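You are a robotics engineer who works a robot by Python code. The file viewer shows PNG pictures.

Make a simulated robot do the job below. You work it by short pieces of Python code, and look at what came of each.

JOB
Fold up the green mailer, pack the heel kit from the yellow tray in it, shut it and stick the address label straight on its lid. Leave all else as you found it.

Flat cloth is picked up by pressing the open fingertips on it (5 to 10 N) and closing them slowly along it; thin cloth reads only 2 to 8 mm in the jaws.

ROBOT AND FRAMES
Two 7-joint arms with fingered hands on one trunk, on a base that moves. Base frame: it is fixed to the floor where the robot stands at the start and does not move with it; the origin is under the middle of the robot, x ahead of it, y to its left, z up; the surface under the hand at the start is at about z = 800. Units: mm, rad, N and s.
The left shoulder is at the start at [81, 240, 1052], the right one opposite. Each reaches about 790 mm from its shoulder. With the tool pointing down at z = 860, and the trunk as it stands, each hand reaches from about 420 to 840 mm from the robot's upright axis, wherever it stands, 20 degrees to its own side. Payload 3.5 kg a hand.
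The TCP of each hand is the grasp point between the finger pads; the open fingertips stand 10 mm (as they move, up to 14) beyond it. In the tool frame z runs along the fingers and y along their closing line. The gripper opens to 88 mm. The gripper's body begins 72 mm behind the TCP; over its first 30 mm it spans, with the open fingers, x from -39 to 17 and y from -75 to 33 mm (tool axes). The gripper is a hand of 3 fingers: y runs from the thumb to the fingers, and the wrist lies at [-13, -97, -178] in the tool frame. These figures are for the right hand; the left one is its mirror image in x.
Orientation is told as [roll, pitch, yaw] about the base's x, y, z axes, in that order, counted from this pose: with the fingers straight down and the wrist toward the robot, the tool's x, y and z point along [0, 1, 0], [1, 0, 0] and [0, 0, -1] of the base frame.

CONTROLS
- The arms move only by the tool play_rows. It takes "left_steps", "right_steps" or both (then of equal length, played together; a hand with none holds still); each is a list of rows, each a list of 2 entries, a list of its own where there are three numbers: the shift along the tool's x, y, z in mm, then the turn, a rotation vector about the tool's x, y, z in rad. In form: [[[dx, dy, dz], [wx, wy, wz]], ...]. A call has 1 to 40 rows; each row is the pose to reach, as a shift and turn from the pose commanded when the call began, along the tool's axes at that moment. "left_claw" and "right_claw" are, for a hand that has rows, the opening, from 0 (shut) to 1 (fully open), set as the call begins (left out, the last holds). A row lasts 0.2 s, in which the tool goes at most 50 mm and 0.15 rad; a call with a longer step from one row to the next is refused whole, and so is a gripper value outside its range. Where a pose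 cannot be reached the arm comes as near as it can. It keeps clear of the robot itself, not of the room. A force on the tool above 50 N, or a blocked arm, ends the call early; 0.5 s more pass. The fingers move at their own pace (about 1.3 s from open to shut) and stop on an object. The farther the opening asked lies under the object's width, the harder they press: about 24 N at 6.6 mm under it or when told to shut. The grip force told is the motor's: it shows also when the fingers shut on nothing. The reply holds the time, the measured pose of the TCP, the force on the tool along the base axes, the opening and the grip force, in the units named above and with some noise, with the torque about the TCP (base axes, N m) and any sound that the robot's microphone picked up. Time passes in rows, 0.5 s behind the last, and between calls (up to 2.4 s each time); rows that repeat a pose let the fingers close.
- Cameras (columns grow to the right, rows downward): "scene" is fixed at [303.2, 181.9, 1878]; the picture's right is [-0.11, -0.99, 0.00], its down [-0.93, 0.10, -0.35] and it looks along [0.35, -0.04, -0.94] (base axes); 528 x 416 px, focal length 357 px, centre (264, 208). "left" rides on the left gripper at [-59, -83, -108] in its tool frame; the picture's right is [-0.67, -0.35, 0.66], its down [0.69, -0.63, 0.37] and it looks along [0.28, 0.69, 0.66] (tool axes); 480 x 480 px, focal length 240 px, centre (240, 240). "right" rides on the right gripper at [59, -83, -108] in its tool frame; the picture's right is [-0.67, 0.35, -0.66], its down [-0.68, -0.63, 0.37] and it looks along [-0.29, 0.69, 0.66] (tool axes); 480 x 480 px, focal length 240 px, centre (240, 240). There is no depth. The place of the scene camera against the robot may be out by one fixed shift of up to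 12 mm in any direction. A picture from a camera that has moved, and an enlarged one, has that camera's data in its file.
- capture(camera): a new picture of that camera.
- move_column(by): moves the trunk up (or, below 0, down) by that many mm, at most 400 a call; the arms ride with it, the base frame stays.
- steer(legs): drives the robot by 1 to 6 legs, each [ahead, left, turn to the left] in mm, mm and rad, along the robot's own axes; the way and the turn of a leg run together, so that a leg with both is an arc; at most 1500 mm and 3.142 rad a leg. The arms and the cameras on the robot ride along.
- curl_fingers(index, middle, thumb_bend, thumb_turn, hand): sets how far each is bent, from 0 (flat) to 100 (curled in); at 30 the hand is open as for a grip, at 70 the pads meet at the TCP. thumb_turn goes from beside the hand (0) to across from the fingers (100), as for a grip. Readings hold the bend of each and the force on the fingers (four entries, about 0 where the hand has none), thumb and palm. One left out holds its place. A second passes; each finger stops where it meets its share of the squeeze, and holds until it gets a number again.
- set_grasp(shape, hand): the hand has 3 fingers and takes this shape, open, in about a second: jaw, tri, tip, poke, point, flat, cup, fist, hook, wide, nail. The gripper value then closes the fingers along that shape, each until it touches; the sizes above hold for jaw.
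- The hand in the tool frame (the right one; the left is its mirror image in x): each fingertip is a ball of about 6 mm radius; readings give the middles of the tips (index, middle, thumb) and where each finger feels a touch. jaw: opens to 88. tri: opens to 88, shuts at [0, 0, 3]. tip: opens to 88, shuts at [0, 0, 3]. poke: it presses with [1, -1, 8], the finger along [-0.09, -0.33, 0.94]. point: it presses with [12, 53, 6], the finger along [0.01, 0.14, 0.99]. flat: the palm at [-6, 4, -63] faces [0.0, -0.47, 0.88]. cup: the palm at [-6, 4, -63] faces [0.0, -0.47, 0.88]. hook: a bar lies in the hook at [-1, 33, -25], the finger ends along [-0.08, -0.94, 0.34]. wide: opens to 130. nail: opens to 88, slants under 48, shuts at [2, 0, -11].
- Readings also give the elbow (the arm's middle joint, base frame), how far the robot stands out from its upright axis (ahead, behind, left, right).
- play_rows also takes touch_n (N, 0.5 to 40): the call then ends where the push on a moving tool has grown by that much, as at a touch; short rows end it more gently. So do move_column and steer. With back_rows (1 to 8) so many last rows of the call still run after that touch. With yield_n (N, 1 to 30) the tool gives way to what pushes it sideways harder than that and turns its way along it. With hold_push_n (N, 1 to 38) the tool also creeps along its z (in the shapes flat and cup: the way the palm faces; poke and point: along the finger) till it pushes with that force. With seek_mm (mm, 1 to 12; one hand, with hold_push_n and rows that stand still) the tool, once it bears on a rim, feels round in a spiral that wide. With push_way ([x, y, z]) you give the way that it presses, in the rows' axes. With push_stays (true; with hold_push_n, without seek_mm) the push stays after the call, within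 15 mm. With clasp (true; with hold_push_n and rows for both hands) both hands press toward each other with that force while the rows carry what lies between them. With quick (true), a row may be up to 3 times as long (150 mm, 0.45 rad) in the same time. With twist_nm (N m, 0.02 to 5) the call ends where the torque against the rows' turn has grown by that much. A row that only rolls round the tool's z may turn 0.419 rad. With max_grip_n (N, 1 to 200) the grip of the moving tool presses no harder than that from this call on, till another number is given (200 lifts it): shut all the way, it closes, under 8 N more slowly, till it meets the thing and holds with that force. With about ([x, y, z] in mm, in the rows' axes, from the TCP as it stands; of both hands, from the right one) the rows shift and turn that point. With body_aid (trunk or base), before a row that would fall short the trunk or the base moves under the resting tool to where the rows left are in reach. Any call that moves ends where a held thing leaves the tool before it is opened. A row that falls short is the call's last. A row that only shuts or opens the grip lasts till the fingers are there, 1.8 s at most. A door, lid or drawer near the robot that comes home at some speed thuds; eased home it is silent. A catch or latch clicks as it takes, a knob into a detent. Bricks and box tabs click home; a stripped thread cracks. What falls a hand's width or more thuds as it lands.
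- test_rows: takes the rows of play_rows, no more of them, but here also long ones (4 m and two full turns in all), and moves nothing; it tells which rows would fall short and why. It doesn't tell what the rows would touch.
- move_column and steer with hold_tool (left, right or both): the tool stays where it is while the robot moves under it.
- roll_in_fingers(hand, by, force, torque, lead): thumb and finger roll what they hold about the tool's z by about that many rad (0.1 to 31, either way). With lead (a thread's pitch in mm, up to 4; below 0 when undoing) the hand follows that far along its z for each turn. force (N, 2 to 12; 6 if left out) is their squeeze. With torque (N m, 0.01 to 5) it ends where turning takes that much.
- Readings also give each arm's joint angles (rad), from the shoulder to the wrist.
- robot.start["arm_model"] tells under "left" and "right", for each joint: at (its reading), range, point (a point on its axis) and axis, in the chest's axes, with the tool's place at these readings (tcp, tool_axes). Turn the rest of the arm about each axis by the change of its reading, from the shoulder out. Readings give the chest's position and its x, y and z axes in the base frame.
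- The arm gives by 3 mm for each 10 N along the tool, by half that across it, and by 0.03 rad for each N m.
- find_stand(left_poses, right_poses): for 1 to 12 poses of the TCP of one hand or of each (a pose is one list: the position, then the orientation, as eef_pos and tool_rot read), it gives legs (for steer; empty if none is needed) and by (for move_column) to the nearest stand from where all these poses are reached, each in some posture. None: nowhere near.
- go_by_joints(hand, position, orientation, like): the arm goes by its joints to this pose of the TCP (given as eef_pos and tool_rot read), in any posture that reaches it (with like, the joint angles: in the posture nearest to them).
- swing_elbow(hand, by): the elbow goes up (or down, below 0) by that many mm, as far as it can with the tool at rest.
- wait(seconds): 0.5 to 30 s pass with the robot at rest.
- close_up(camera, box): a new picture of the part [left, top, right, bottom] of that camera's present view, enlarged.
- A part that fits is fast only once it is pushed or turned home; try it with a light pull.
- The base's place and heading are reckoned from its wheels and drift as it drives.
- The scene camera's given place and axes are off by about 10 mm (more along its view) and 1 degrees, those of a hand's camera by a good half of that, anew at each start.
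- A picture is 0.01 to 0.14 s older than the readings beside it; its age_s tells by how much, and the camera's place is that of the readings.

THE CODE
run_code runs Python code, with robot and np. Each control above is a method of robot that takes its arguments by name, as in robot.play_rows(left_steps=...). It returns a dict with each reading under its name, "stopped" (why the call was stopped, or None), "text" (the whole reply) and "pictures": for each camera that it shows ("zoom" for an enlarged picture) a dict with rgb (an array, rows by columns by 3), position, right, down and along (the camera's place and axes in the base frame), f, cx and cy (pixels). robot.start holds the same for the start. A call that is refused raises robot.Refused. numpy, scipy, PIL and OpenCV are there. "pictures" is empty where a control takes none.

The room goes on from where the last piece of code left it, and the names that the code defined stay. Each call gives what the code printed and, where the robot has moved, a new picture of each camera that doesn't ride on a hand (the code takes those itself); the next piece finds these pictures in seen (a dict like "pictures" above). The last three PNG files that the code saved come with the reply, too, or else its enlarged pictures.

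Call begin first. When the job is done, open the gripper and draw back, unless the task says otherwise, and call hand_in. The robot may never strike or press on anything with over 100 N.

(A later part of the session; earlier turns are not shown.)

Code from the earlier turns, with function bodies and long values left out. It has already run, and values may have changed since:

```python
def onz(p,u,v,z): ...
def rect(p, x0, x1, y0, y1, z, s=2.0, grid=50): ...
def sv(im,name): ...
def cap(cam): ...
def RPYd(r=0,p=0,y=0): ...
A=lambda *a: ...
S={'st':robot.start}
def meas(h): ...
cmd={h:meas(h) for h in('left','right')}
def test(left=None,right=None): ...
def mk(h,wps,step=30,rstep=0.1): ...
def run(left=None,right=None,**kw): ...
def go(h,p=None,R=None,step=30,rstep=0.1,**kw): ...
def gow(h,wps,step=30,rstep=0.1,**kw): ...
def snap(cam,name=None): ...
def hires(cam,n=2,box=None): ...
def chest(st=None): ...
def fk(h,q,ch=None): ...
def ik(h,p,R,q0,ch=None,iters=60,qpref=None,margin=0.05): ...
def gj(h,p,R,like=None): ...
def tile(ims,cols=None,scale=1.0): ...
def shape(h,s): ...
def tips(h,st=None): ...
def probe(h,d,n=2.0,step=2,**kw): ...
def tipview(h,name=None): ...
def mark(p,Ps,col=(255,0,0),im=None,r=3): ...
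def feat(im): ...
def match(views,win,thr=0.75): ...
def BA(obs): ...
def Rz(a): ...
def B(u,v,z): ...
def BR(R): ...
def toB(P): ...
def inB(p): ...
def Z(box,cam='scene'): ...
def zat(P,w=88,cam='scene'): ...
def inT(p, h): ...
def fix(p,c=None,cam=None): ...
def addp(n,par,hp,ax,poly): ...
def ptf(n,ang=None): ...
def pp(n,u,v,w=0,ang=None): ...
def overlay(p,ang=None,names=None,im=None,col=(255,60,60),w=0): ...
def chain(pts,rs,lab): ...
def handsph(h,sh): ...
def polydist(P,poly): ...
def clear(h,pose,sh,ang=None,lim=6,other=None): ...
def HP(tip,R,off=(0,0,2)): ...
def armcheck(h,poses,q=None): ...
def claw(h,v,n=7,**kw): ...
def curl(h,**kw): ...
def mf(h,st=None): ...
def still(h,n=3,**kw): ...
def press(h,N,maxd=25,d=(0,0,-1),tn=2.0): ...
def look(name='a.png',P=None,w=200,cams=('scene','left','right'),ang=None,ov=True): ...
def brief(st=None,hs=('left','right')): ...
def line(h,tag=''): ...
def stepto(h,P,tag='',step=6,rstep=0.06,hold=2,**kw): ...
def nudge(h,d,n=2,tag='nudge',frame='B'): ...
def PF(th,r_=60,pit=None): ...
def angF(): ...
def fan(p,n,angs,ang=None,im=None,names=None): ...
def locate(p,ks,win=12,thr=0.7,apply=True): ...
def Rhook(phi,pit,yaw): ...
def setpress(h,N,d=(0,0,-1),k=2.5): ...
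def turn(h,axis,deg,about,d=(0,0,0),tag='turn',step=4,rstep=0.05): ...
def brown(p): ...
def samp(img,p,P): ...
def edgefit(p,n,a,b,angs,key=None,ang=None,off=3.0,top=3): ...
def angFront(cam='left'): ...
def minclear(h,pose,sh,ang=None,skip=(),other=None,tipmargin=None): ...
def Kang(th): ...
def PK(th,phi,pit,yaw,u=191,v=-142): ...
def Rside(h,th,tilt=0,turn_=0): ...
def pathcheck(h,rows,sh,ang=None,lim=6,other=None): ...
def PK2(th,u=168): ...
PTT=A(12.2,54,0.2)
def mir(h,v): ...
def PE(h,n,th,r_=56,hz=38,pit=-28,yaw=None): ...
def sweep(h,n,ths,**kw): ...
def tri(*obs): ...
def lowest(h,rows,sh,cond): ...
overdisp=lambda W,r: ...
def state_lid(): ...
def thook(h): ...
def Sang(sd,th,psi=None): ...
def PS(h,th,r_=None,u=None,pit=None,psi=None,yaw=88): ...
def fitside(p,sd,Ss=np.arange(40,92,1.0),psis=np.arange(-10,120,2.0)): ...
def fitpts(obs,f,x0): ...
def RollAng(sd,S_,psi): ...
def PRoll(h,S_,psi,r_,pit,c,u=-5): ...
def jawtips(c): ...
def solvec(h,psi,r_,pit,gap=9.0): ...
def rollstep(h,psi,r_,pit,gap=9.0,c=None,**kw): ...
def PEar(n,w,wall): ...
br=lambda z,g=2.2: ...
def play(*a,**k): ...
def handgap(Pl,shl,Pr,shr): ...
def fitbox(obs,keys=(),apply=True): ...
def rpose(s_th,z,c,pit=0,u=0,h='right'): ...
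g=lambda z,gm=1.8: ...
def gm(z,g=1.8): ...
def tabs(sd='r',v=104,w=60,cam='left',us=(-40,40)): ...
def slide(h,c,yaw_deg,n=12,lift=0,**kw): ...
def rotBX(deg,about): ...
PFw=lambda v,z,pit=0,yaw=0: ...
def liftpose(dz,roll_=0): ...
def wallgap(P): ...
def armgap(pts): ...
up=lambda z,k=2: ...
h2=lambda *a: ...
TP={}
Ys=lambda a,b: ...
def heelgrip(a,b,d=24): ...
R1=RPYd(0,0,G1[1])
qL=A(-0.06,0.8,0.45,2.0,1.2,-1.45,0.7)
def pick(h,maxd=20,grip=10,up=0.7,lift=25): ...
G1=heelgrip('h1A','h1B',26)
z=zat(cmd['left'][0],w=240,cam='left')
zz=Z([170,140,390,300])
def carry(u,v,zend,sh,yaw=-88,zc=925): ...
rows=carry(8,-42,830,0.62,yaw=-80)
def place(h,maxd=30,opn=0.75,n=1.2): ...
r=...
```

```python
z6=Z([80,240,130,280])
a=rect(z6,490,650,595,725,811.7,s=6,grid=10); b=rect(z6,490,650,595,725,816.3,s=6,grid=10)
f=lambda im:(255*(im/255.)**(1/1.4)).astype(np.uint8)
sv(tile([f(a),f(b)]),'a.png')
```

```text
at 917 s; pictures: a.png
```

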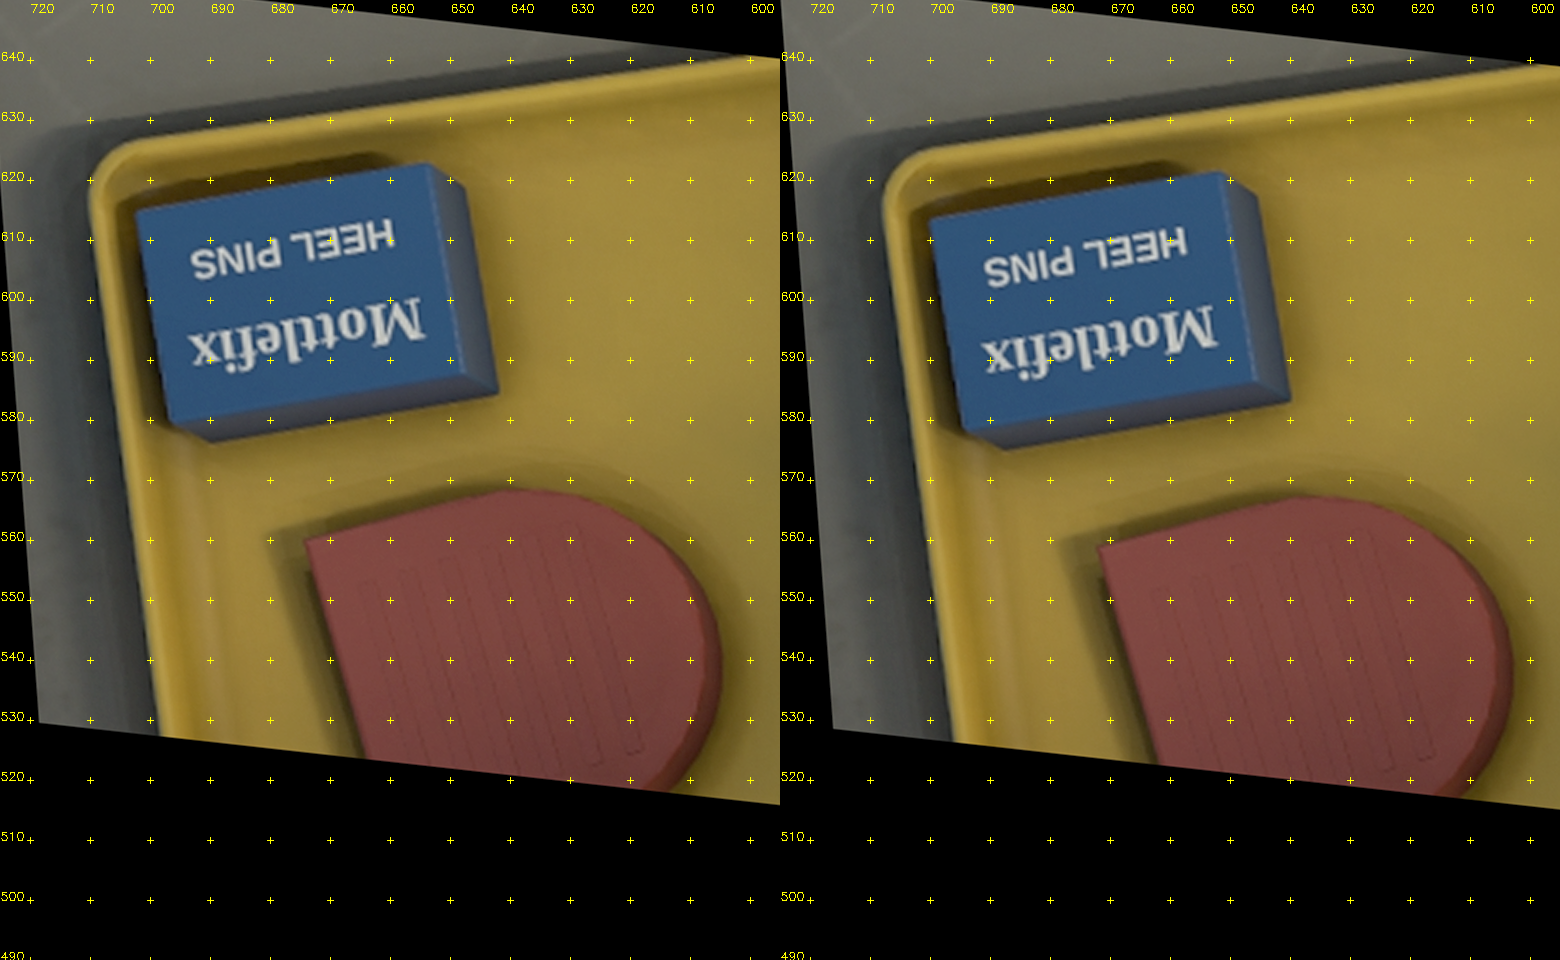

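```python
def back(G,R,zend,c,zc=925):
    W=[(B(-5,160,zc),BR(RPYd(0,0,-70))),(A(590,380,zc),RPYd(0,0,-25)),(A(G[0],G[1],zc-25),R),(A(G[0],G[1],zend),R)]
    rows=mk('left',W,step=28,rstep=0.1); t=test(left=rows[:40])['text'][:30]; print(len(rows),t); pathcheck('left',rows,float(c),lim=6)
    r=run(left=rows+[rows[-1]]*2,left_claw=float(c),quiet=True); t=tips('left')
    print(r['stopped'],np.round(t,1).tolist(),'mid',np.round(((t[0]+t[1])/2+t[2])/2,1),r['left_opening'],r['left_elbow'],r['left_joint angles']); return r
G2=heelgrip('h2A','h2B',26); R2=RPYd(0,0,G2[1]); print(G2)
r=back(G2[0],R2,832,0.74)
z=zat(G2[0]+A(0,0,815),w=220,cam='left')
im=mark(z,[TP['h2A'],TP['h2B'],TP['pFR'],G2[0]+A(0,0,811.7)]+[A(t[0],t[1],811.7) for t in tips('left')])
sv(tile([im,gm(zat(A(570,650,820),w=50,cam='right'),1.2)]),'a.png')
```

```text
(array([538.45, 640.48,   0.  ]), np.float64(16.503421455585283))
29 every row is in reach
left fin
 path left 29 rows; close: [] ... 
None [[576.5, 647.8, 827.7], [572.3, 662.4, 826.5], [501.1, 631.0, 827.5]] mid [537.8 643.  827.3] 65.2 [180.8, 518.0, 966.3] [-0.068, 0.787, 0.504, 1.632, 1.213, -1.356, 0.339]
at 924 s; pictures: scene, a.png
```

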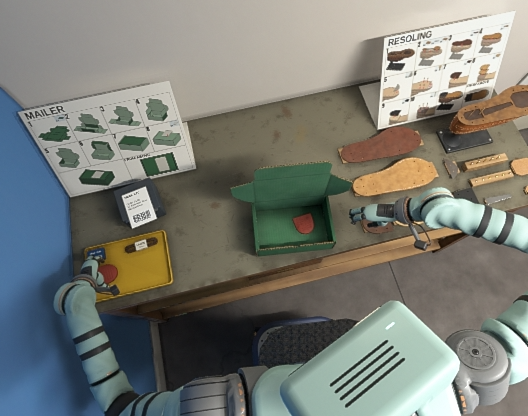

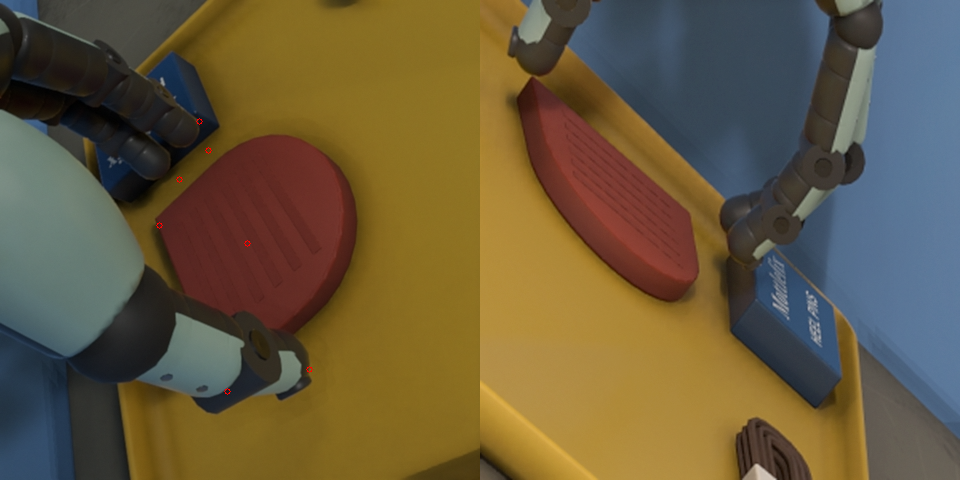

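```python
go('left',cmd['left'][0]+A(0,-1.5,-7),R2,step=5,quiet=True)
r=probe('left',(0,0,-18),n=1.5,step=1.5,quiet=True); print(np.round(tips('left'),1).tolist(),r['left_finger forces'],r.get('left_touch'))
if tips('left')[:,2].max()<812.5:
    m=meas('left'); P=(m[0]+A(0,0,0.3),cmd['left'][1]); cmd['left']=P
    r=play(left=[P]*9,left_claw=0.0,max_grip_n=10,quiet=True); print('shut',r['left_opening'],r['left_finger forces'],mf('left'),np.round(tips('left'),1).tolist(),r.get('left_touch'))
    rows=mk('left',[(cmd['left'][0]+A(0,0,25),None)],step=5); r=run(left=rows+[rows[-1]]*3,quiet=True); print('lift',r['stopped'],r['left_opening'],r['left_finger forces'],mf('left'))
z=zat(cmd['left'][0],w=240,cam='left')
sv(tile([gm(z,1.2),gm(zat(cmd['left'][0],w=60,cam='right'),1.2)]),'a.png')
```

```text
** new: {'stopped in row 9 (left hand)': "the force on the tool changed by as much as was asked; the commanded pose now lies on the row's line, as far along as the tool got"}
[[577.1, 647.4, 811.2], [572.4, 660.7, 809.9], [501.9, 629.7, 811.1]] [0.1, 0.1, 0.1, 0.0, 0.0, 0.0] None
shut 52.2 [6.5, 3.0, 0.0, 0.0, 9.6, 0.1] [-0.08 -0.06 -0.07] [[570.3, 645.2, 811.9], [566.0, 659.2, 812.1], [505.5, 630.5, 811.7]] [[-5.6, 27.2, 3.5], [9.4, 27.7, 2.7], [0.4, -31.2, 3.1]]
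lift None 52.2 [6.5, 3.0, 0.0, 0.1, 9.5, 0.0] [ 0.37  0.16 -0.36]
at 931 s; pictures: scene, a.png
```

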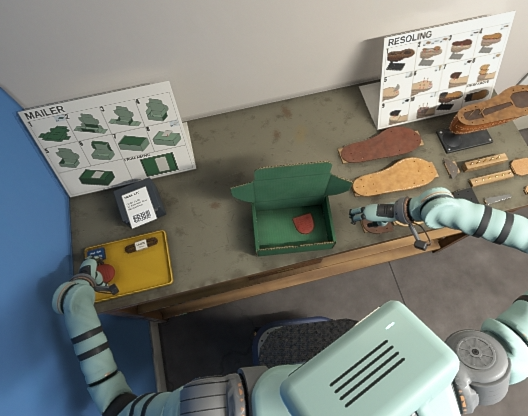

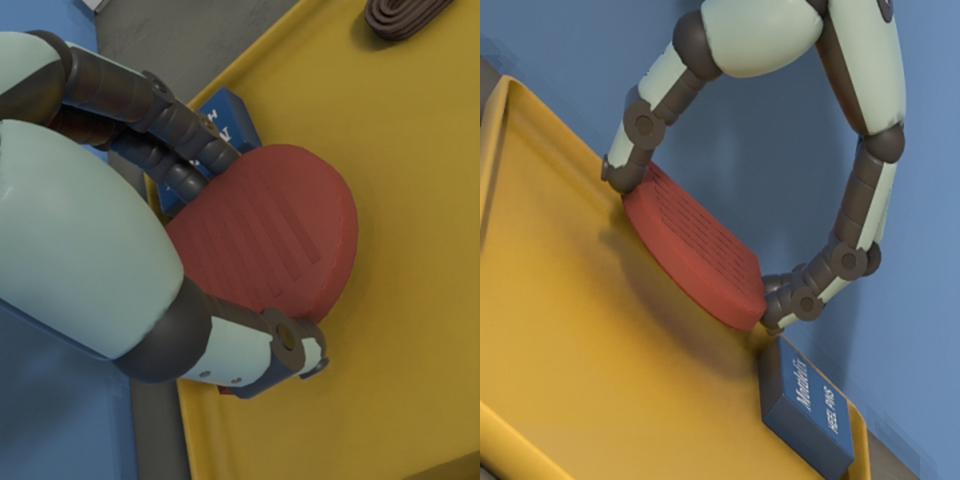

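```python
rows=carry(8,-42,838,0.62,yaw=-80)
r=run(left=rows+[rows[-1]],quiet=True); line('left'); print(r['left_opening'],r['left_elbow'])
if not r['stopped'] and r['left_opening']>45:
    place('left',opn=0.76,maxd=22)
    r=go('left',cmd['left'][0]+A(0,0,105),step=15,quiet=True); line('left')
sv(tile([gm(cap('left'),1.4),gm(zat(B(0,0,830),w=100),1.4)]),'a.png')
```

```text
41 every row is in reach
left fingertips at the last pose, as n
 path left 41 rows; close: [] ... 
 F [ 0.8  0.2 -0.8] ff [6.5, 3.1, 0.0, 0.1, 9.7, 0.1] tips [[6.0, -75.8, 831.9], [19.0, -73.8, 830.4], [-0.2, -10.1, 831.8]] | other F [-0.9  0.4  0.2] 
54.1 [419.4, 318.5, 956.5]
   ** new: {'stopped in row 11 (left hand)': "the force on the tool changed by as much as was asked; the commanded pose now lies on the row's line, as far along as the tool got"}
touch stopped in row 11 (left hand): the force on the tool changed by as much as was asked; the commanded pose now lies on the row's line, as far along as the tool got [[5.6, -74.4, 819.2], [18.6, -72.4, 817.7], [-0.6, -8.7, 819.1]] [-0.1  1.1  0.4]
open 68.8 [0.1, 0.1, 0.0, 0.0, 0.0, 0.1] None
 F [ 0.6  0.5 -0.4] ff [0.0, 0.0, 0.0, 0.1, 0.1, 0.1] tips [[8.4, -83.2, 923.5], [20.9, -80.2, 923.4], [-0.9, -2.9, 924.9]] | other F [-0.6 -0.3 -0.1]
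at 948 s; pictures: scene, a.png
```

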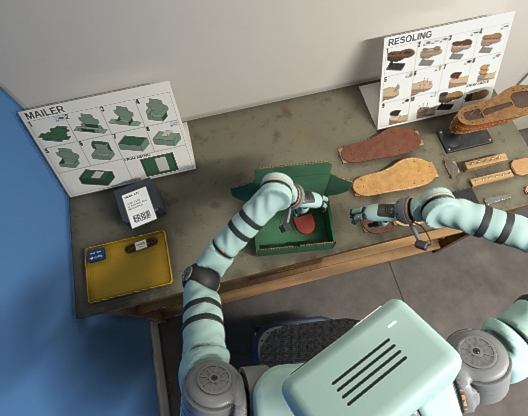

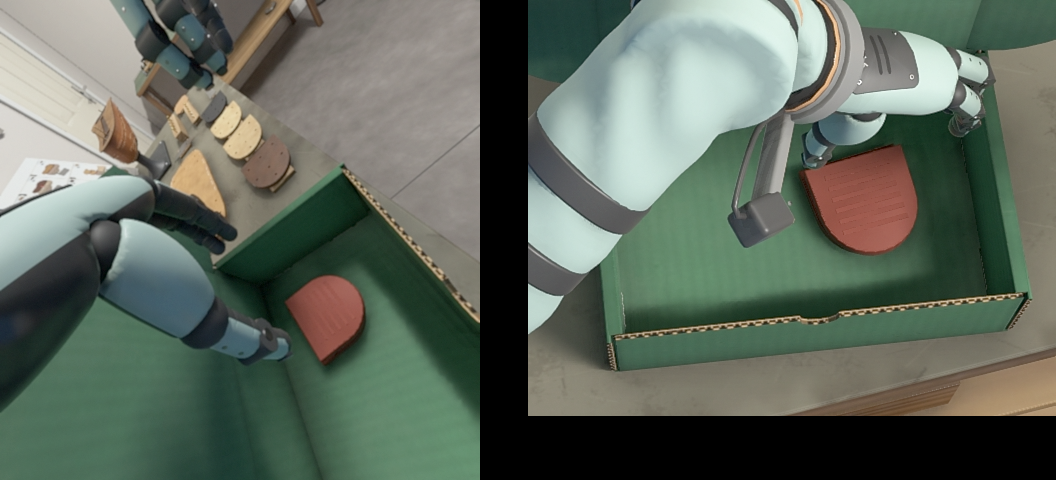

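```python
z6=Z([118,228,172,268])
a=rect(z6,570,670,470,610,811.5,s=6,grid=10); b=rect(z6,570,670,470,610,816.3,s=6,grid=10)
sv(tile([f(a),f(b)]),'a.png')
```

```text
at 948 s; pictures: a.png
```

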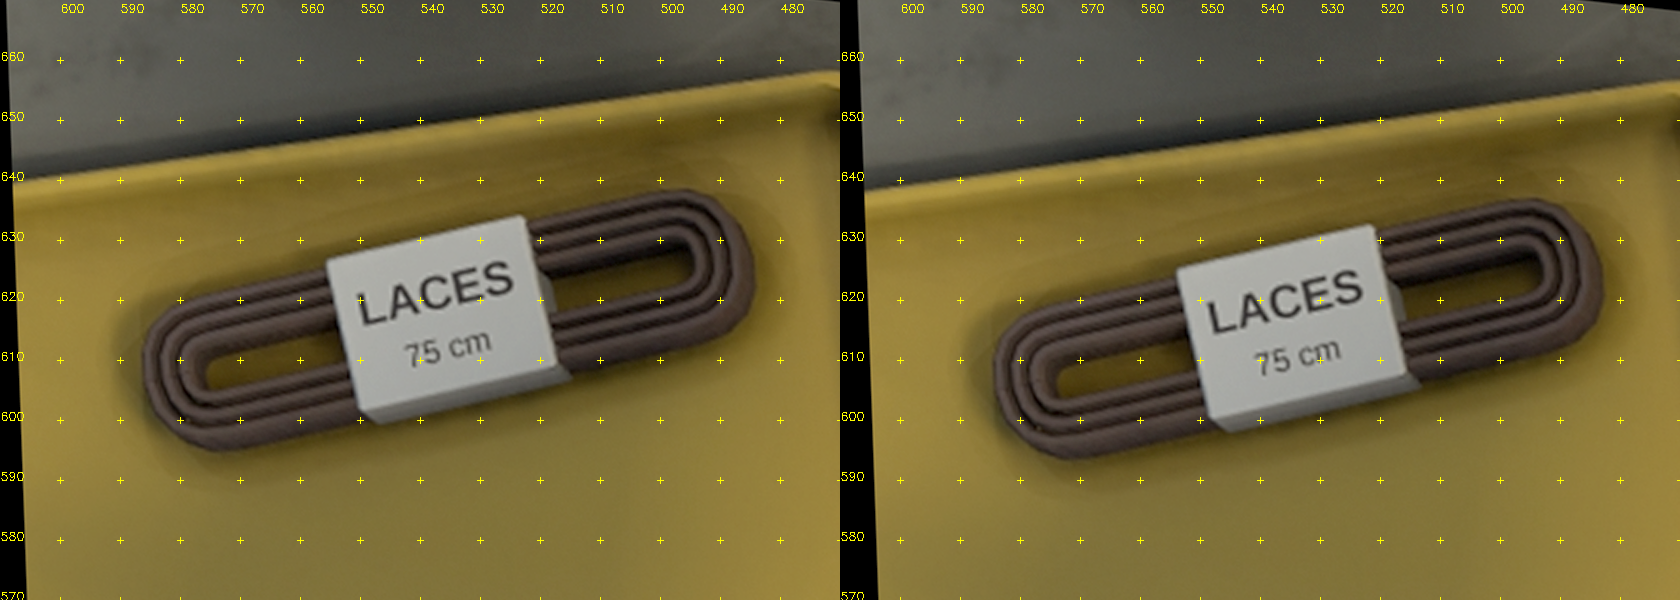

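```python
zl_=Z([105,175,175,235]); print(np.asarray(zl_['rgb']).shape)
LC=np.array([onz(zl_,u,v,877) for u,v in [(208,371),(381,301),(302,80),(137,143)]]); print(np.round(LC,1))
def labgap(h,P,sh):
    Ps,rr,lab=handsph(h,sh); W=Ps@P[1].T+P[0]
    g=np.array([LC[0]+(LC[1]-LC[0])*a+(LC[3]-LC[0])*b for a in np.linspace(0,1,17) for b in np.linspace(0,1,12)])
    D=np.linalg.norm(W[:,None]-g,axis=-1).min(1)-rr; i=D.argmin(); return round(D[i],1),lab[i]
def wallhand(h,P,sh):
    Ps,rr,lab=handsph(h,sh); W=Ps@P[1].T+P[0]; d=wallgap(W)-rr; i=d.argmin(); return round(d[i],1),lab[i]
PT=mir('left',PTT)
Rl_=RPYd(0,-12,12.5)
for z in (890,860,830,810): print(z,labgap('left',HP(A(637.3,540,z),Rl_,PT),'point'))
Rp_=RPYd(0,-12,35)
for z in (860,820): P=HP(A(621.5,675,z),Rp_,PT); print(z,labgap('left',P,'point'),wallhand('left',P,'point'))
armcheck('left',[HP(A(637.3,540,810),Rl_,PT),HP(A(621.5,675,820),Rp_,PT)],q=qL)
```

```text
(416, 528, 3)
[[651.4 541.4 877. ]
 [674.7 467.7 877. ]
 [783.3 502.5 877. ]
 [761.1 575.  877. ]]
890 (np.float64(13.4), np.str_('ix_tip'))
860 (np.float64(11.1), np.str_('ix'))
830 (np.float64(22.7), np.str_('ix'))
810 (np.float64(34.6), np.str_('ix'))
860 (np.float64(110.5), np.str_('th')) (np.float64(47.5), np.str_('palm'))
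820 (np.float64(109.9), np.str_('th')) (np.float64(47.5), np.str_('palm'))
  q [-0.07  0.57  0.33  1.8   0.85 -1.07  0.35] e 0.0 0.00 el [173. 460. 920.] wr [492. 533. 917.]
  q [ 0.02  0.57  0.51  1.62  0.67 -1.13  0.56] e 0.0 0.00 el [200. 465. 923.] wr [490. 613. 927.]
at 948 s; pictures: 1333_zoom.png
```

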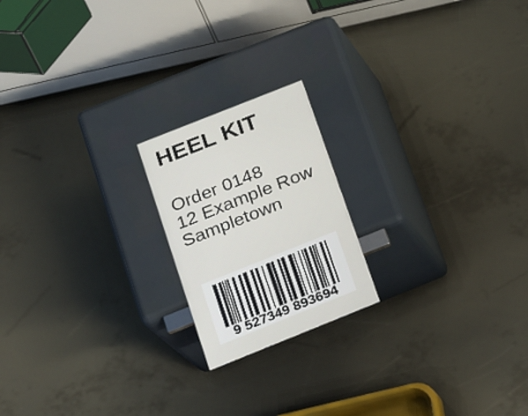

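```python
W=[(B(-5,160,930),BR(RPYd(0,0,-70))),(A(580,400,925),RPYd(0,-5,-20))]
r=run(left=mk('left',W,step=28),quiet=True); shape('left','point'); print(S['st']['left_elbow'])
PT=np.array(S['st']['left_fingertips'][0]); print(PT)
W=[HP(A(605,533,860),Rl_,PT),HP(A(637.0,540,826),Rl_,PT)]
rows=mk('left',W,step=20); print(min(labgap('left',P,'point') for P in rows),test(left=rows)['text'][:40])
r=run(left=rows+[rows[-1]]*2,quiet=True); print(np.round(tips('left'),1),r['left_fingertips'],r['left_elbow'])
z=zat(A(625,538,815),w=160,cam='left')
sv(tile([gm(z,1.2),gm(zat(A(625,538,815),w=50,cam='right'),1.2)]),'a.png')
```

```text
point [[-11.7, 53.0, 0.8], [8.2, -6.3, -44.9], [-15.0, 28.3, -21.8]] [26.0, 98.0, 97.0, 61.0] 0.0
[226.8, 527.2, 982.1]
[-11.7  53.    0.8]
(np.float64(23.5), np.str_('ix')) every row is in reach
left fingertips at
[[633.9 537.2 824.4]
 [567.  542.4 861.8]
 [608.4 527.7 842.6]] [[-11.5, 48.7, 1.5], [8.3, -6.4, -48.3], [-15.1, 26.1, -22.0]] [173.4, 462.7, 920.4]
at 957 s; pictures: scene, a.png
```

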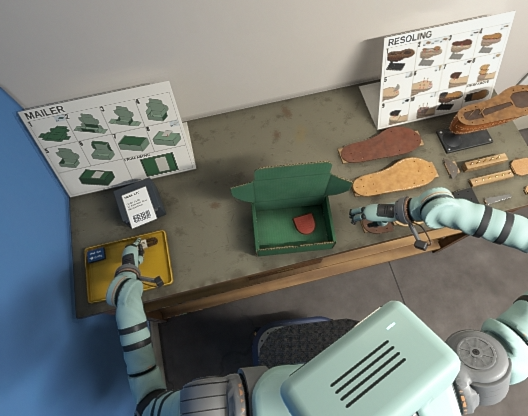

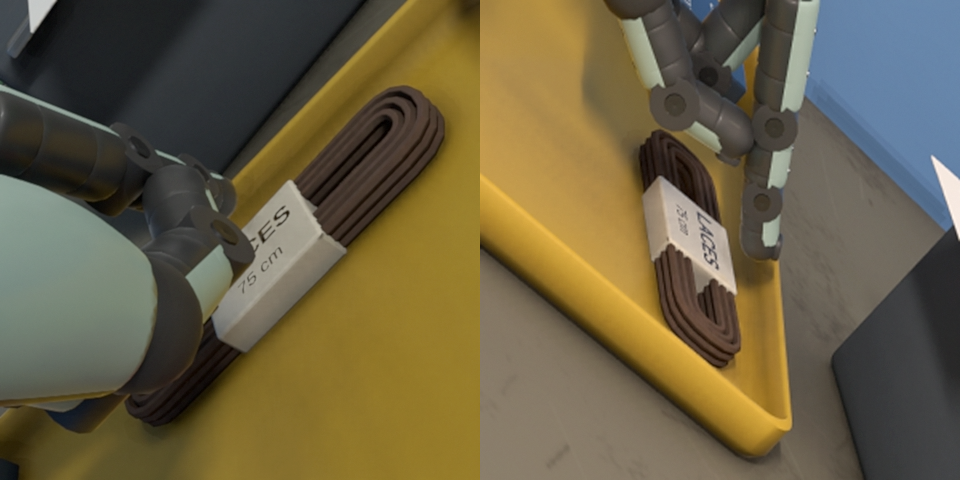

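```python
t=tips('left')[0]; go('left',cmd['left'][0]+A(636.8-t[0],540.5-t[1],0),step=3,quiet=True)
t=tips('left')[0]; r=probe('left',(0,0,810.8-t[2]),n=1.2,step=1.5,quiet=True); print(np.round(tips('left')[0],1),r['left_finger forces'],r['stopped'])
d=-35*A(np.cos(np.radians(12.5)),np.sin(np.radians(12.5)),0)
r=go('left',cmd['left'][0]+d,step=3.5,quiet=True); print(np.round(tips('left')[0],1),r['left_finger forces'])
r=go('left',cmd['left'][0]+A(3,0,40),step=10,quiet=True)
# to the pins box
PT=np.array(S['st']['left_fingertips'][0])
rows=mk('left',[HP(A(600,620,860),Rp_,PT),HP(A(620.5,676,835),Rp_,PT)],step=20); print(min(labgap('left',P,'point') for P in rows),min(wallhand('left',P,'point') for P in rows),test(left=rows)['text'][:40])
r=run(left=rows+[rows[-1]]*2,quiet=True); print(np.round(tips('left'),1),r['left_fingertips'],r['left_elbow'])
z=zat(A(610,670,815),w=160,cam='left')
sv(tile([gm(z,1.2),gm(zat(A(610,620,815),w=70,cam='right'),1.2),gm(Z([80,228,176,304]),1.2)]),'a.png')
```

```text
[639.5 543.  814.3] [0.1, 0.0, 0.0, 0.1, 0.1, 0.1] None
[603.8 537.4 813.9] [0.0, 0.0, 0.0, 0.1, 0.0, 0.0]
(np.float64(41.9), np.str_('ix')) (np.float64(47.0), np.str_('palm')) every row is in reach
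left fingertips at
[[619.9 675.5 833.8]
 [554.5 652.7 868.6]
 [598.5 654.7 849.7]] [[-10.3, 51.6, -0.4], [8.3, -6.4, -48.3], [-15.1, 26.1, -22.0]] [198.3, 473.3, 924.9]
at 966 s; pictures: scene, a.png
```

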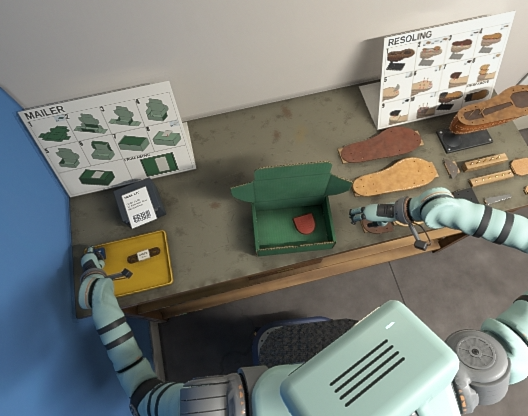

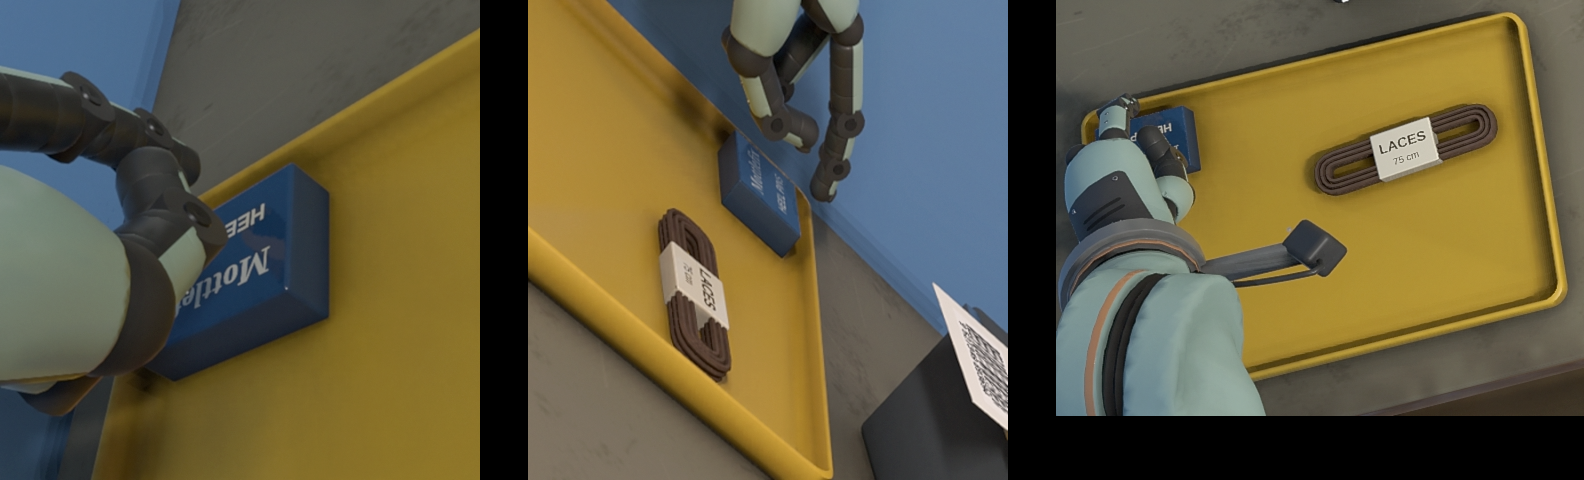

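```python
t=tips('left')[0]; go('left',cmd['left'][0]+A(621-t[0],675.5-t[1],-4),step=3,quiet=True)
r=probe('left',(0,0,-14),n=1.2,step=1.5,quiet=True); print(np.round(tips('left')[0],1),r['left_finger forces'],r['stopped'] is not None,r.get('left_touch'))
e=-A(np.cos(np.radians(14)),np.sin(np.radians(14)),0); p0=cmd['left'][0]; z0=tips('left')[0][2]
rows=mk('left',[(p0+e*4+A(0,0,-1.5),None),(p0+e*9+A(0,0,min(-1.5,815.5-z0)),None)],step=1.5)
r=run(left=rows+[rows[-1]],quiet=True); print(np.round(tips('left')[0],1),r['left_finger forces'])
if r['left_finger forces'][0]<2.5:
    r=go('left',cmd['left'][0]+e*32,step=3.5,quiet=True); print(np.round(tips('left')[0],1),r['left_finger forces'])
r=go('left',cmd['left'][0]+A(3,0,50),step=10,quiet=True)
r=go('left',A(560,440,900),RPYd(0,-5,-10),step=25,quiet=True); print(r['left_elbow'])
shape('left','jaw')
zt=Z([80,228,176,304]); a=rect(zt,500,660,470,720,813,s=5,grid=10)
sv(f(a),'a.png')
```

```text
** new: {'stopped in row 8 (left hand)': "the force on the tool changed by as much as was asked; the commanded pose now lies on the row's line, as far along as the tool got"}
[623.3 674.6 823.7] [0.7, 0.1, 0.0, 0.1, 0.0, 0.0] True [[-11.2, 49.5, 3.3], None, None]
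[612.9 671.7 810.3] [0.0, 0.1, 0.0, 0.0, 0.1, 0.1]
[581.9 667.1 814.5] [0.1, 0.1, 0.0, 0.1, 0.1, 0.0]
[189.2, 512.5, 963.8]
jaw [[-4.8, 49.5, 1.7], [9.4, 42.6, 3.9], [-1.4, -45.4, 3.7]] [31.0, 37.0, 33.0, 97.0] 77.9
at 978 s; pictures: scene, a.png
```

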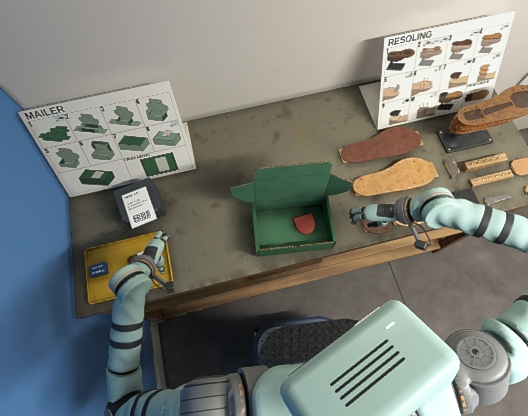

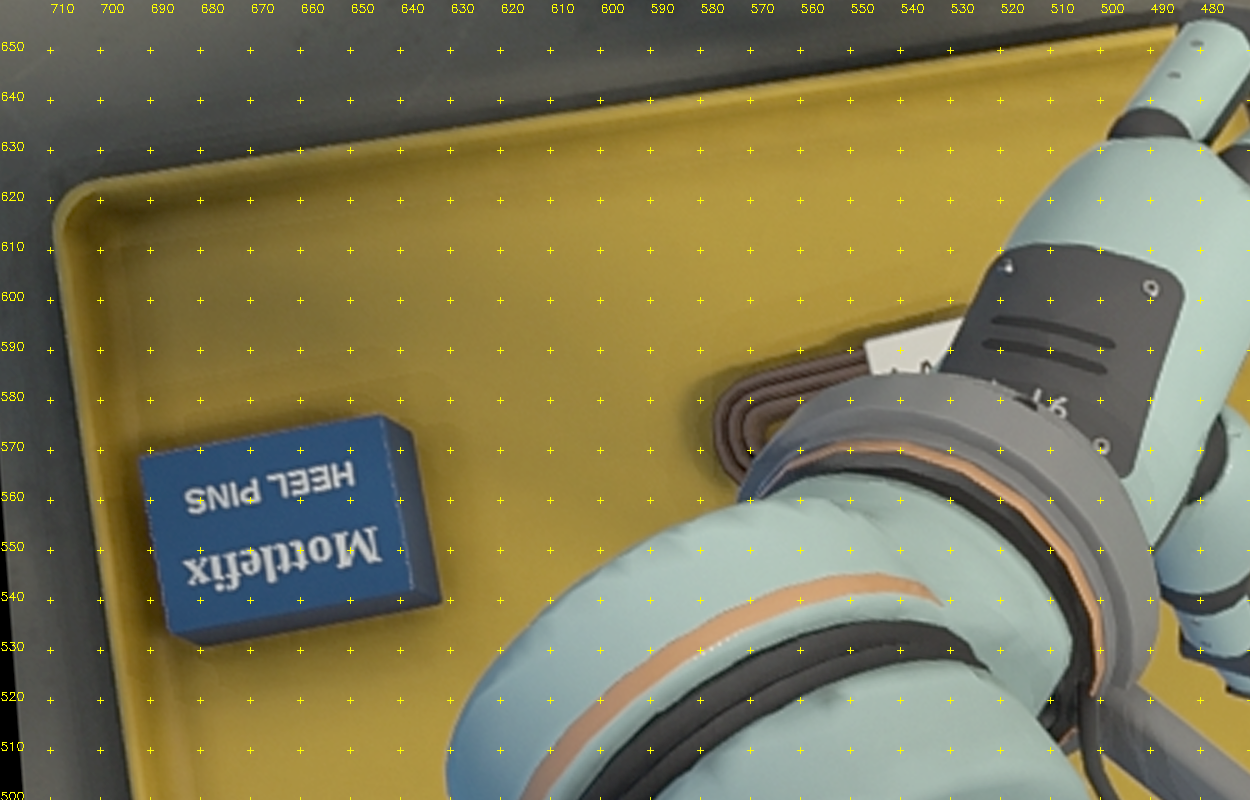

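```python
Gp=A(554.5,661.5,0); Rpn=RPYd(0,0,10)
Rpn2=RPYd(6,0,10)
print(wallhand('left',(Gp+A(0,0,812),Rpn),0.55),wallhand('left',(Gp+A(0,0,812),Rpn2),0.55)); armcheck('left',[(Gp+A(0,0,812),Rpn2)])
rows=mk('left',[(Gp+A(0,0,880),Rpn2),(Gp+A(0,0,832),Rpn2)],step=25); print(min(labgap('left',P,0.55) for P in rows))
r=run(left=rows+[rows[-1]]*2,left_claw=0.55,quiet=True); t=tips('left'); print(np.round(t,1).tolist(),'mid',np.round(((t[0]+t[1])/2+t[2])/2,1),r['left_opening'],r['left_elbow'])
z=zat(Gp+A(0,0,815),w=220,cam='left')
im=mark(z,[Gp+A(0,0,816)]+[A(t[0],t[1],816) for t in tips('left')])
sv(tile([im,gm(zat(Gp+A(0,0,820),w=50,cam='right'),1.2)]),'a.png')
```

```text
(np.float64(8.6), np.str_('wrist')) (np.float64(27.3), np.str_('wrist'))
  q [ 0.02  0.79  0.46  1.48  1.16 -1.28  0.11] e 0.0 0.00 el [203. 514. 964.] wr [492. 649. 946.]
(np.float64(57.0), np.str_('md'))
[[585.0, 664.3, 827.1], [582.3, 677.7, 828.7], [524.8, 659.0, 829.4]] mid [554.2 665.  828.6] 48.2 [199.5, 522.8, 973.9]
at 981 s; pictures: scene, a.png
```

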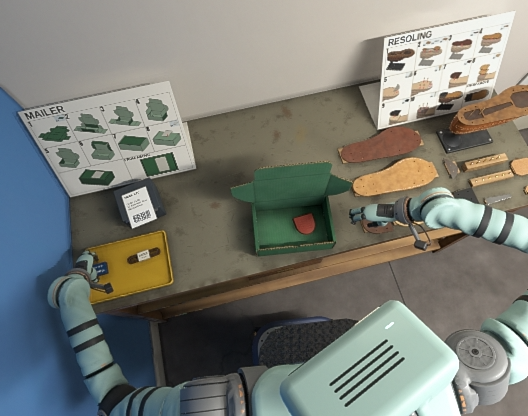

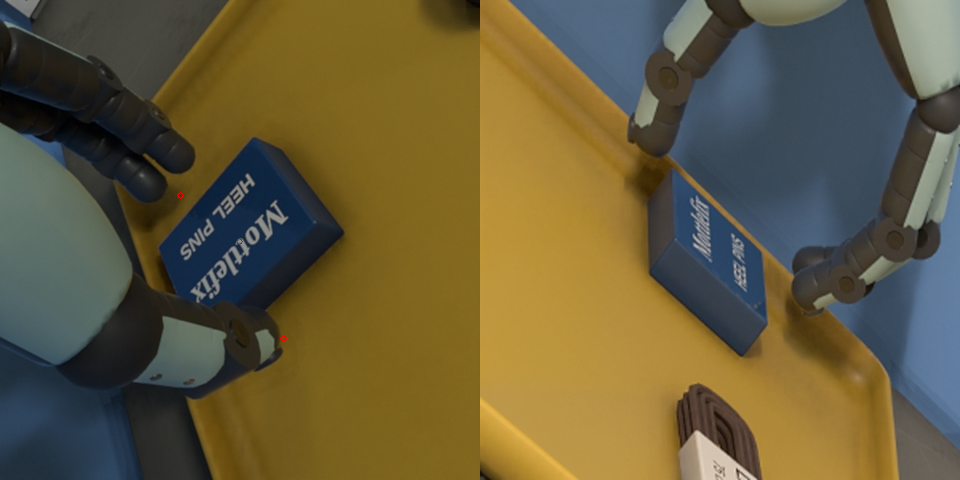

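```python
go('left',cmd['left'][0]+A(0,-1,-8),step=5,quiet=True)
r=pick('left',maxd=16,grip=8,up=0.8)
def carry(u,v,zend,sh,yaw=-88,zc=925,roll=0):
    p,R=cmd['left']
    W=[(A(p[0],p[1]-10,zc-20),R),(A(585,380,zc),RPYd(roll,0,-25)),(B(u-10,160,zc),BR(RPYd(roll,0,-70))),(B(u,v,zc),BR(RPYd(roll,0,yaw))),(B(u,v,zend),BR(RPYd(roll,0,yaw)))]
    rows=mk('left',W,step=22,rstep=0.08)
    t=test(left=rows[:40])['text'][:22]; print(len(rows),t,min(labgap('left',P,sh) for P in rows)); pathcheck('left',rows,sh,lim=6,other=(cmd['right'],0.35))
    return rows
if not r['stopped'] and r['left_opening']>22:
    rows=carry(10,44,830,0.4,yaw=-82,roll=6)
    r=run(left=rows+[rows[-1]],quiet=True); line('left'); print(r['left_opening'],r['left_elbow'])
    if not r['stopped'] and r['left_opening']>22:
        place('left',opn=0.48,maxd=22)
        r=go('left',cmd['left'][0]+A(0,0,115),step=15,quiet=True); line('left')
sv(tile([gm(cap('left'),1.4),gm(zat(B(0,0,830),w=100),1.4),gm(Z([80,228,176,304]),1.2)]),'a.png')
```

```text
** new: {'stopped in row 9 (left hand)': "the force on the tool changed by as much as was asked; the commanded pose now lies on the row's line, as far along as the tool got"}
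touch True [[584.6, 663.0, 810.2], [581.9, 676.4, 811.9], [524.4, 657.7, 812.4]] [0.3, 0.1, 0.1, 0.0, 0.1, 0.1]
shut 30.7 7.6 [5.5, 3.2, 0.0, 0.0, 7.4, 0.1] [0.15 0.18 0.86] [[575.1, 661.4, 810.3], [573.3, 674.3, 812.3], [530.9, 659.9, 810.8]] [[-6.2, 18.9, 4.8], [9.4, 17.1, 3.1], [0.1, -18.2, 2.3]]
lift None 30.8 [4.5, 3.1, 0.0, 0.1, 7.6, 0.0] [ 0.18 -0.5  -0.45]
37 every row is in reach
 (np.float64(63.9), np.str_('md'))
 path left 37 rows; close: [] ... 
 F [-0.   0.4 -0.1] ff [4.3, 3.1, 0.0, 0.0, 7.4, 0.0] tips [[9.8, 22.6, 826.2], [24.1, 24.0, 828.9], [9.7, 66.8, 826.9]] | other F [0.6 0.3 0.3] 
30.8 [390.0, 378.3, 948.2]
   ** new: {'stopped in row 13 (left hand)': "the force on the tool changed by as much as was asked; the commanded pose now lies on the row's line, as far along as the tool got"}
touch stopped in row 13 (left hand): the force on the tool changed by as much as was asked; the commanded pose now lies on the row's line, as far along as the tool got [[10.2, 23.0, 810.0], [24.5, 24.4, 812.7], [10.1, 67.2, 810.7]] [0.5 0.7 0.8]
open 42.7 [0.6, 0.1, 0.0, 0.1, 0.0, 0.0] None
 F [0.2 0.8 0.5] ff [0.1, 0.0, 0.0, 0.0, 0.0, 0.0] tips [[10.3, 15.8, 925.5], [24.4, 18.2, 925.9], [7.3, 70.8, 925.7]] | other F [-0.9 -0.1 -0.1]
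at 1004 s; pictures: scene, a.png
```

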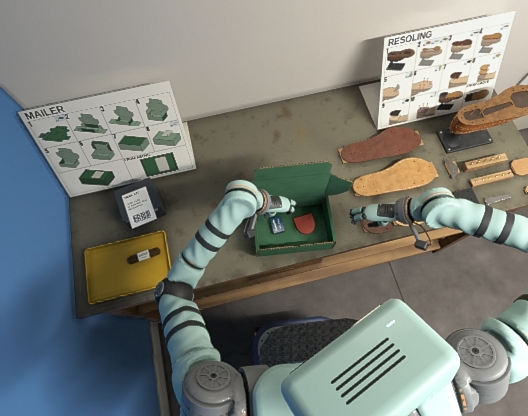

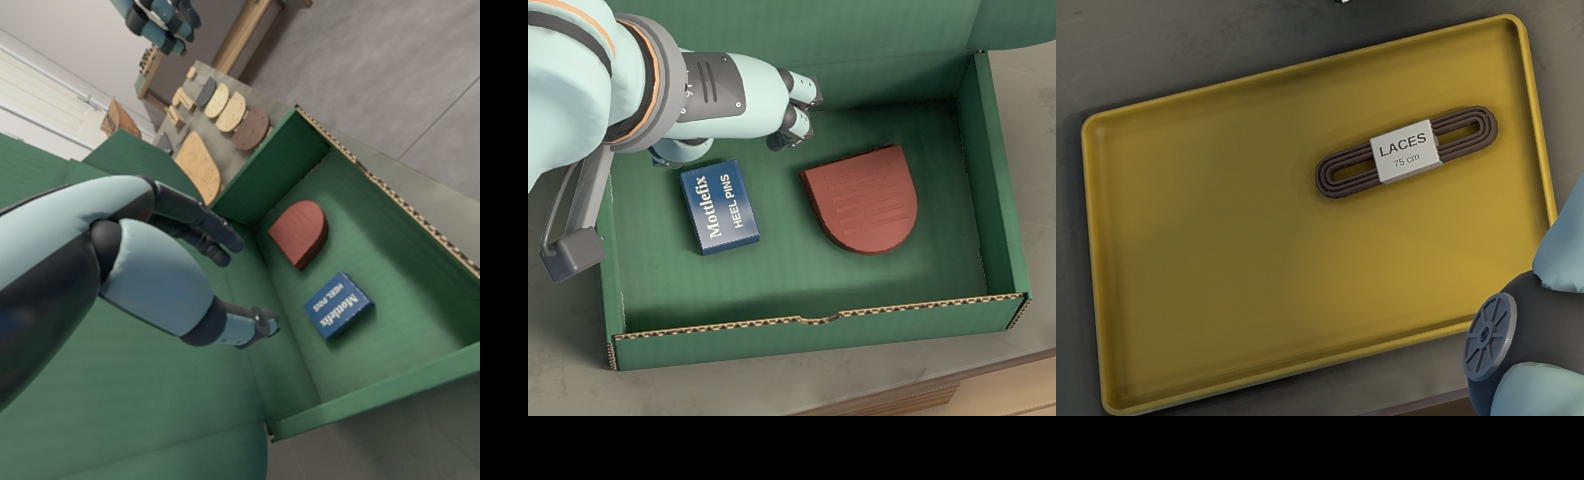

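```python
zt=Z([80,228,176,304])
c4=np.array([onz(zt,u,v,811.5) for u,v in [(313,134),(372,118),(383,161),(324,179)]]); Gl=c4.mean(0)*A(1,1,0); d=(c4[0]+c4[3]-c4[1]-c4[2]); yl=np.degrees(np.arctan2(-d[0],d[1])); print(Gl,yl)
Rla=RPYd(0,0,yl); Gl2=Gl+Rla@A(-4,0,0)
r=back(Gl2,Rla,830,0.45)
z=zat(Gl+A(0,0,815),w=220,cam='left')
im=mark(z,[Gl+A(0,0,811.5)]+list(c4)+[A(t[0],t[1],811.5) for t in tips('left')])
sv(tile([im,gm(zat(Gl+A(0,0,820),w=50,cam='right'),1.2)]),'a.png')
```

```text
[584.91 528.66   0.  ] 10.438015934784227
23 every row is in reach
left fin
 path left 23 rows; close: [] ... 
None [[612.3, 525.9, 828.3], [610.1, 538.5, 828.5], [559.4, 521.2, 828.2]] mid [585.3 526.7 828.3] 39.4 [201.0, 518.3, 970.1] [0.0, 0.833, 0.204, 1.838, 1.086, -1.363, 0.649]
at 1010 s; pictures: scene, a.png
```

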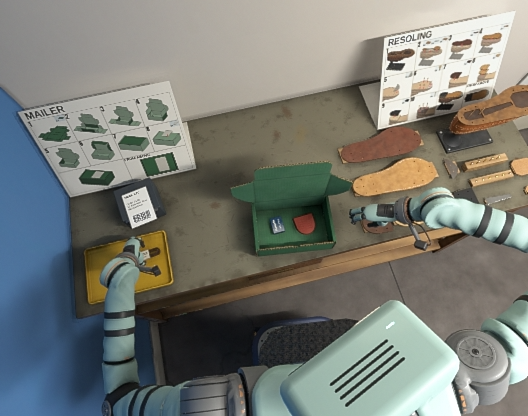

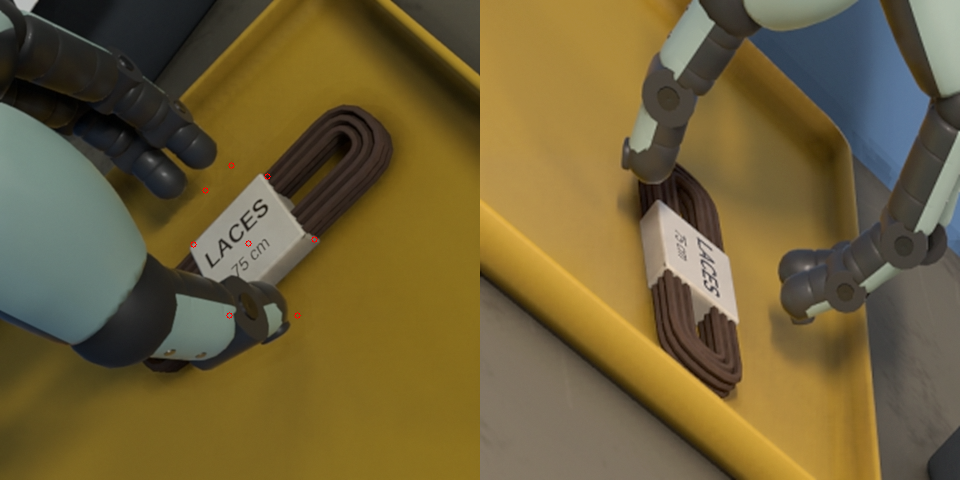

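```python
go('left',cmd['left'][0]+A(0,1,-8),step=5,quiet=True)
r=pick('left',maxd=16,grip=8,up=0.5)
im0=gm(zat(cmd['left'][0],w=50,cam='right'),1.2)
if not r['stopped'] and r['left_opening']>14:
    rows=carry(9,-42,845,0.3,yaw=-84,roll=0)
    r=run(left=rows+[rows[-1]],quiet=True); line('left'); print(r['left_opening'],r['left_elbow'])
    if not r['stopped'] and r['left_opening']>14:
        place('left',opn=0.42,maxd=20,n=1.0)
        r=go('left',cmd['left'][0]+A(0,0,100),step=15,quiet=True); line('left')
sv(tile([im0,gm(cap('left'),1.4),gm(zat(B(0,0,830),w=100),1.4)]),'a.png')
```

```text
** new: {'stopped in row 8 (left hand)': "the force on the tool changed by as much as was asked; the commanded pose now lies on the row's line, as far along as the tool got"}
touch True [[611.3, 526.7, 810.4], [609.1, 539.3, 810.6], [559.0, 522.0, 809.1]] [0.0, 0.0, 0.1, 0.0, 0.6, 0.1]
shut 20.2 7.9 [4.6, 2.7, 0.0, 0.0, 7.9, 0.1] [-0.21 -0.04  1.25] [[601.2, 523.8, 810.7], [599.2, 537.9, 810.2], [568.0, 523.2, 810.1]] [[-5.9, 11.6, 3.0], [9.3, 12.0, 2.2], [-0.8, -13.5, 2.6]]
lift None 20.2 [4.7, 2.8, 0.1, 0.0, 7.5, 0.1] [ 0.05 -0.04 -0.07]
36 every row is in reach
 (np.float64(28.2), np.str_('md'))
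 path left 36 rows; close: [] ... 
 F [0.2 0.1 0.4] ff [4.8, 2.8, 0.0, 0.0, 7.7, 0.0] tips [[9.7, -56.8, 841.4], [23.0, -56.6, 842.0], [11.3, -22.6, 842.5]] | other F [-1.2 -0.6 -0.4] 
19.1 [429.5, 317.1, 965.9]
   ** new: {'stopped in row 12 (left hand)': "the force on the tool changed by as much as was asked; the commanded pose now lies on the row's line, as far along as the tool got"}
touch stopped in row 12 (left hand): the force on the tool changed by as much as was asked; the commanded pose now lies on the row's line, as far along as the tool got [[9.2, -57.5, 827.4], [22.5, -57.3, 828.0], [10.2, -24.3, 827.6]] [ 0.3  0.9 -0.3]
open 35.5 [0.1, 0.0, 0.0, 0.1, 0.0, 0.0] None
 F [-0.4  0.6  0.4] ff [0.0, 0.0, 0.0, 0.0, 0.0, 0.1] tips [[8.9, -64.9, 927.1], [22.4, -64.3, 928.3], [9.5, -15.7, 927.8]] | other F [ 0.3 -0.7 -0.1]
at 1032 s; pictures: scene, a.png
```

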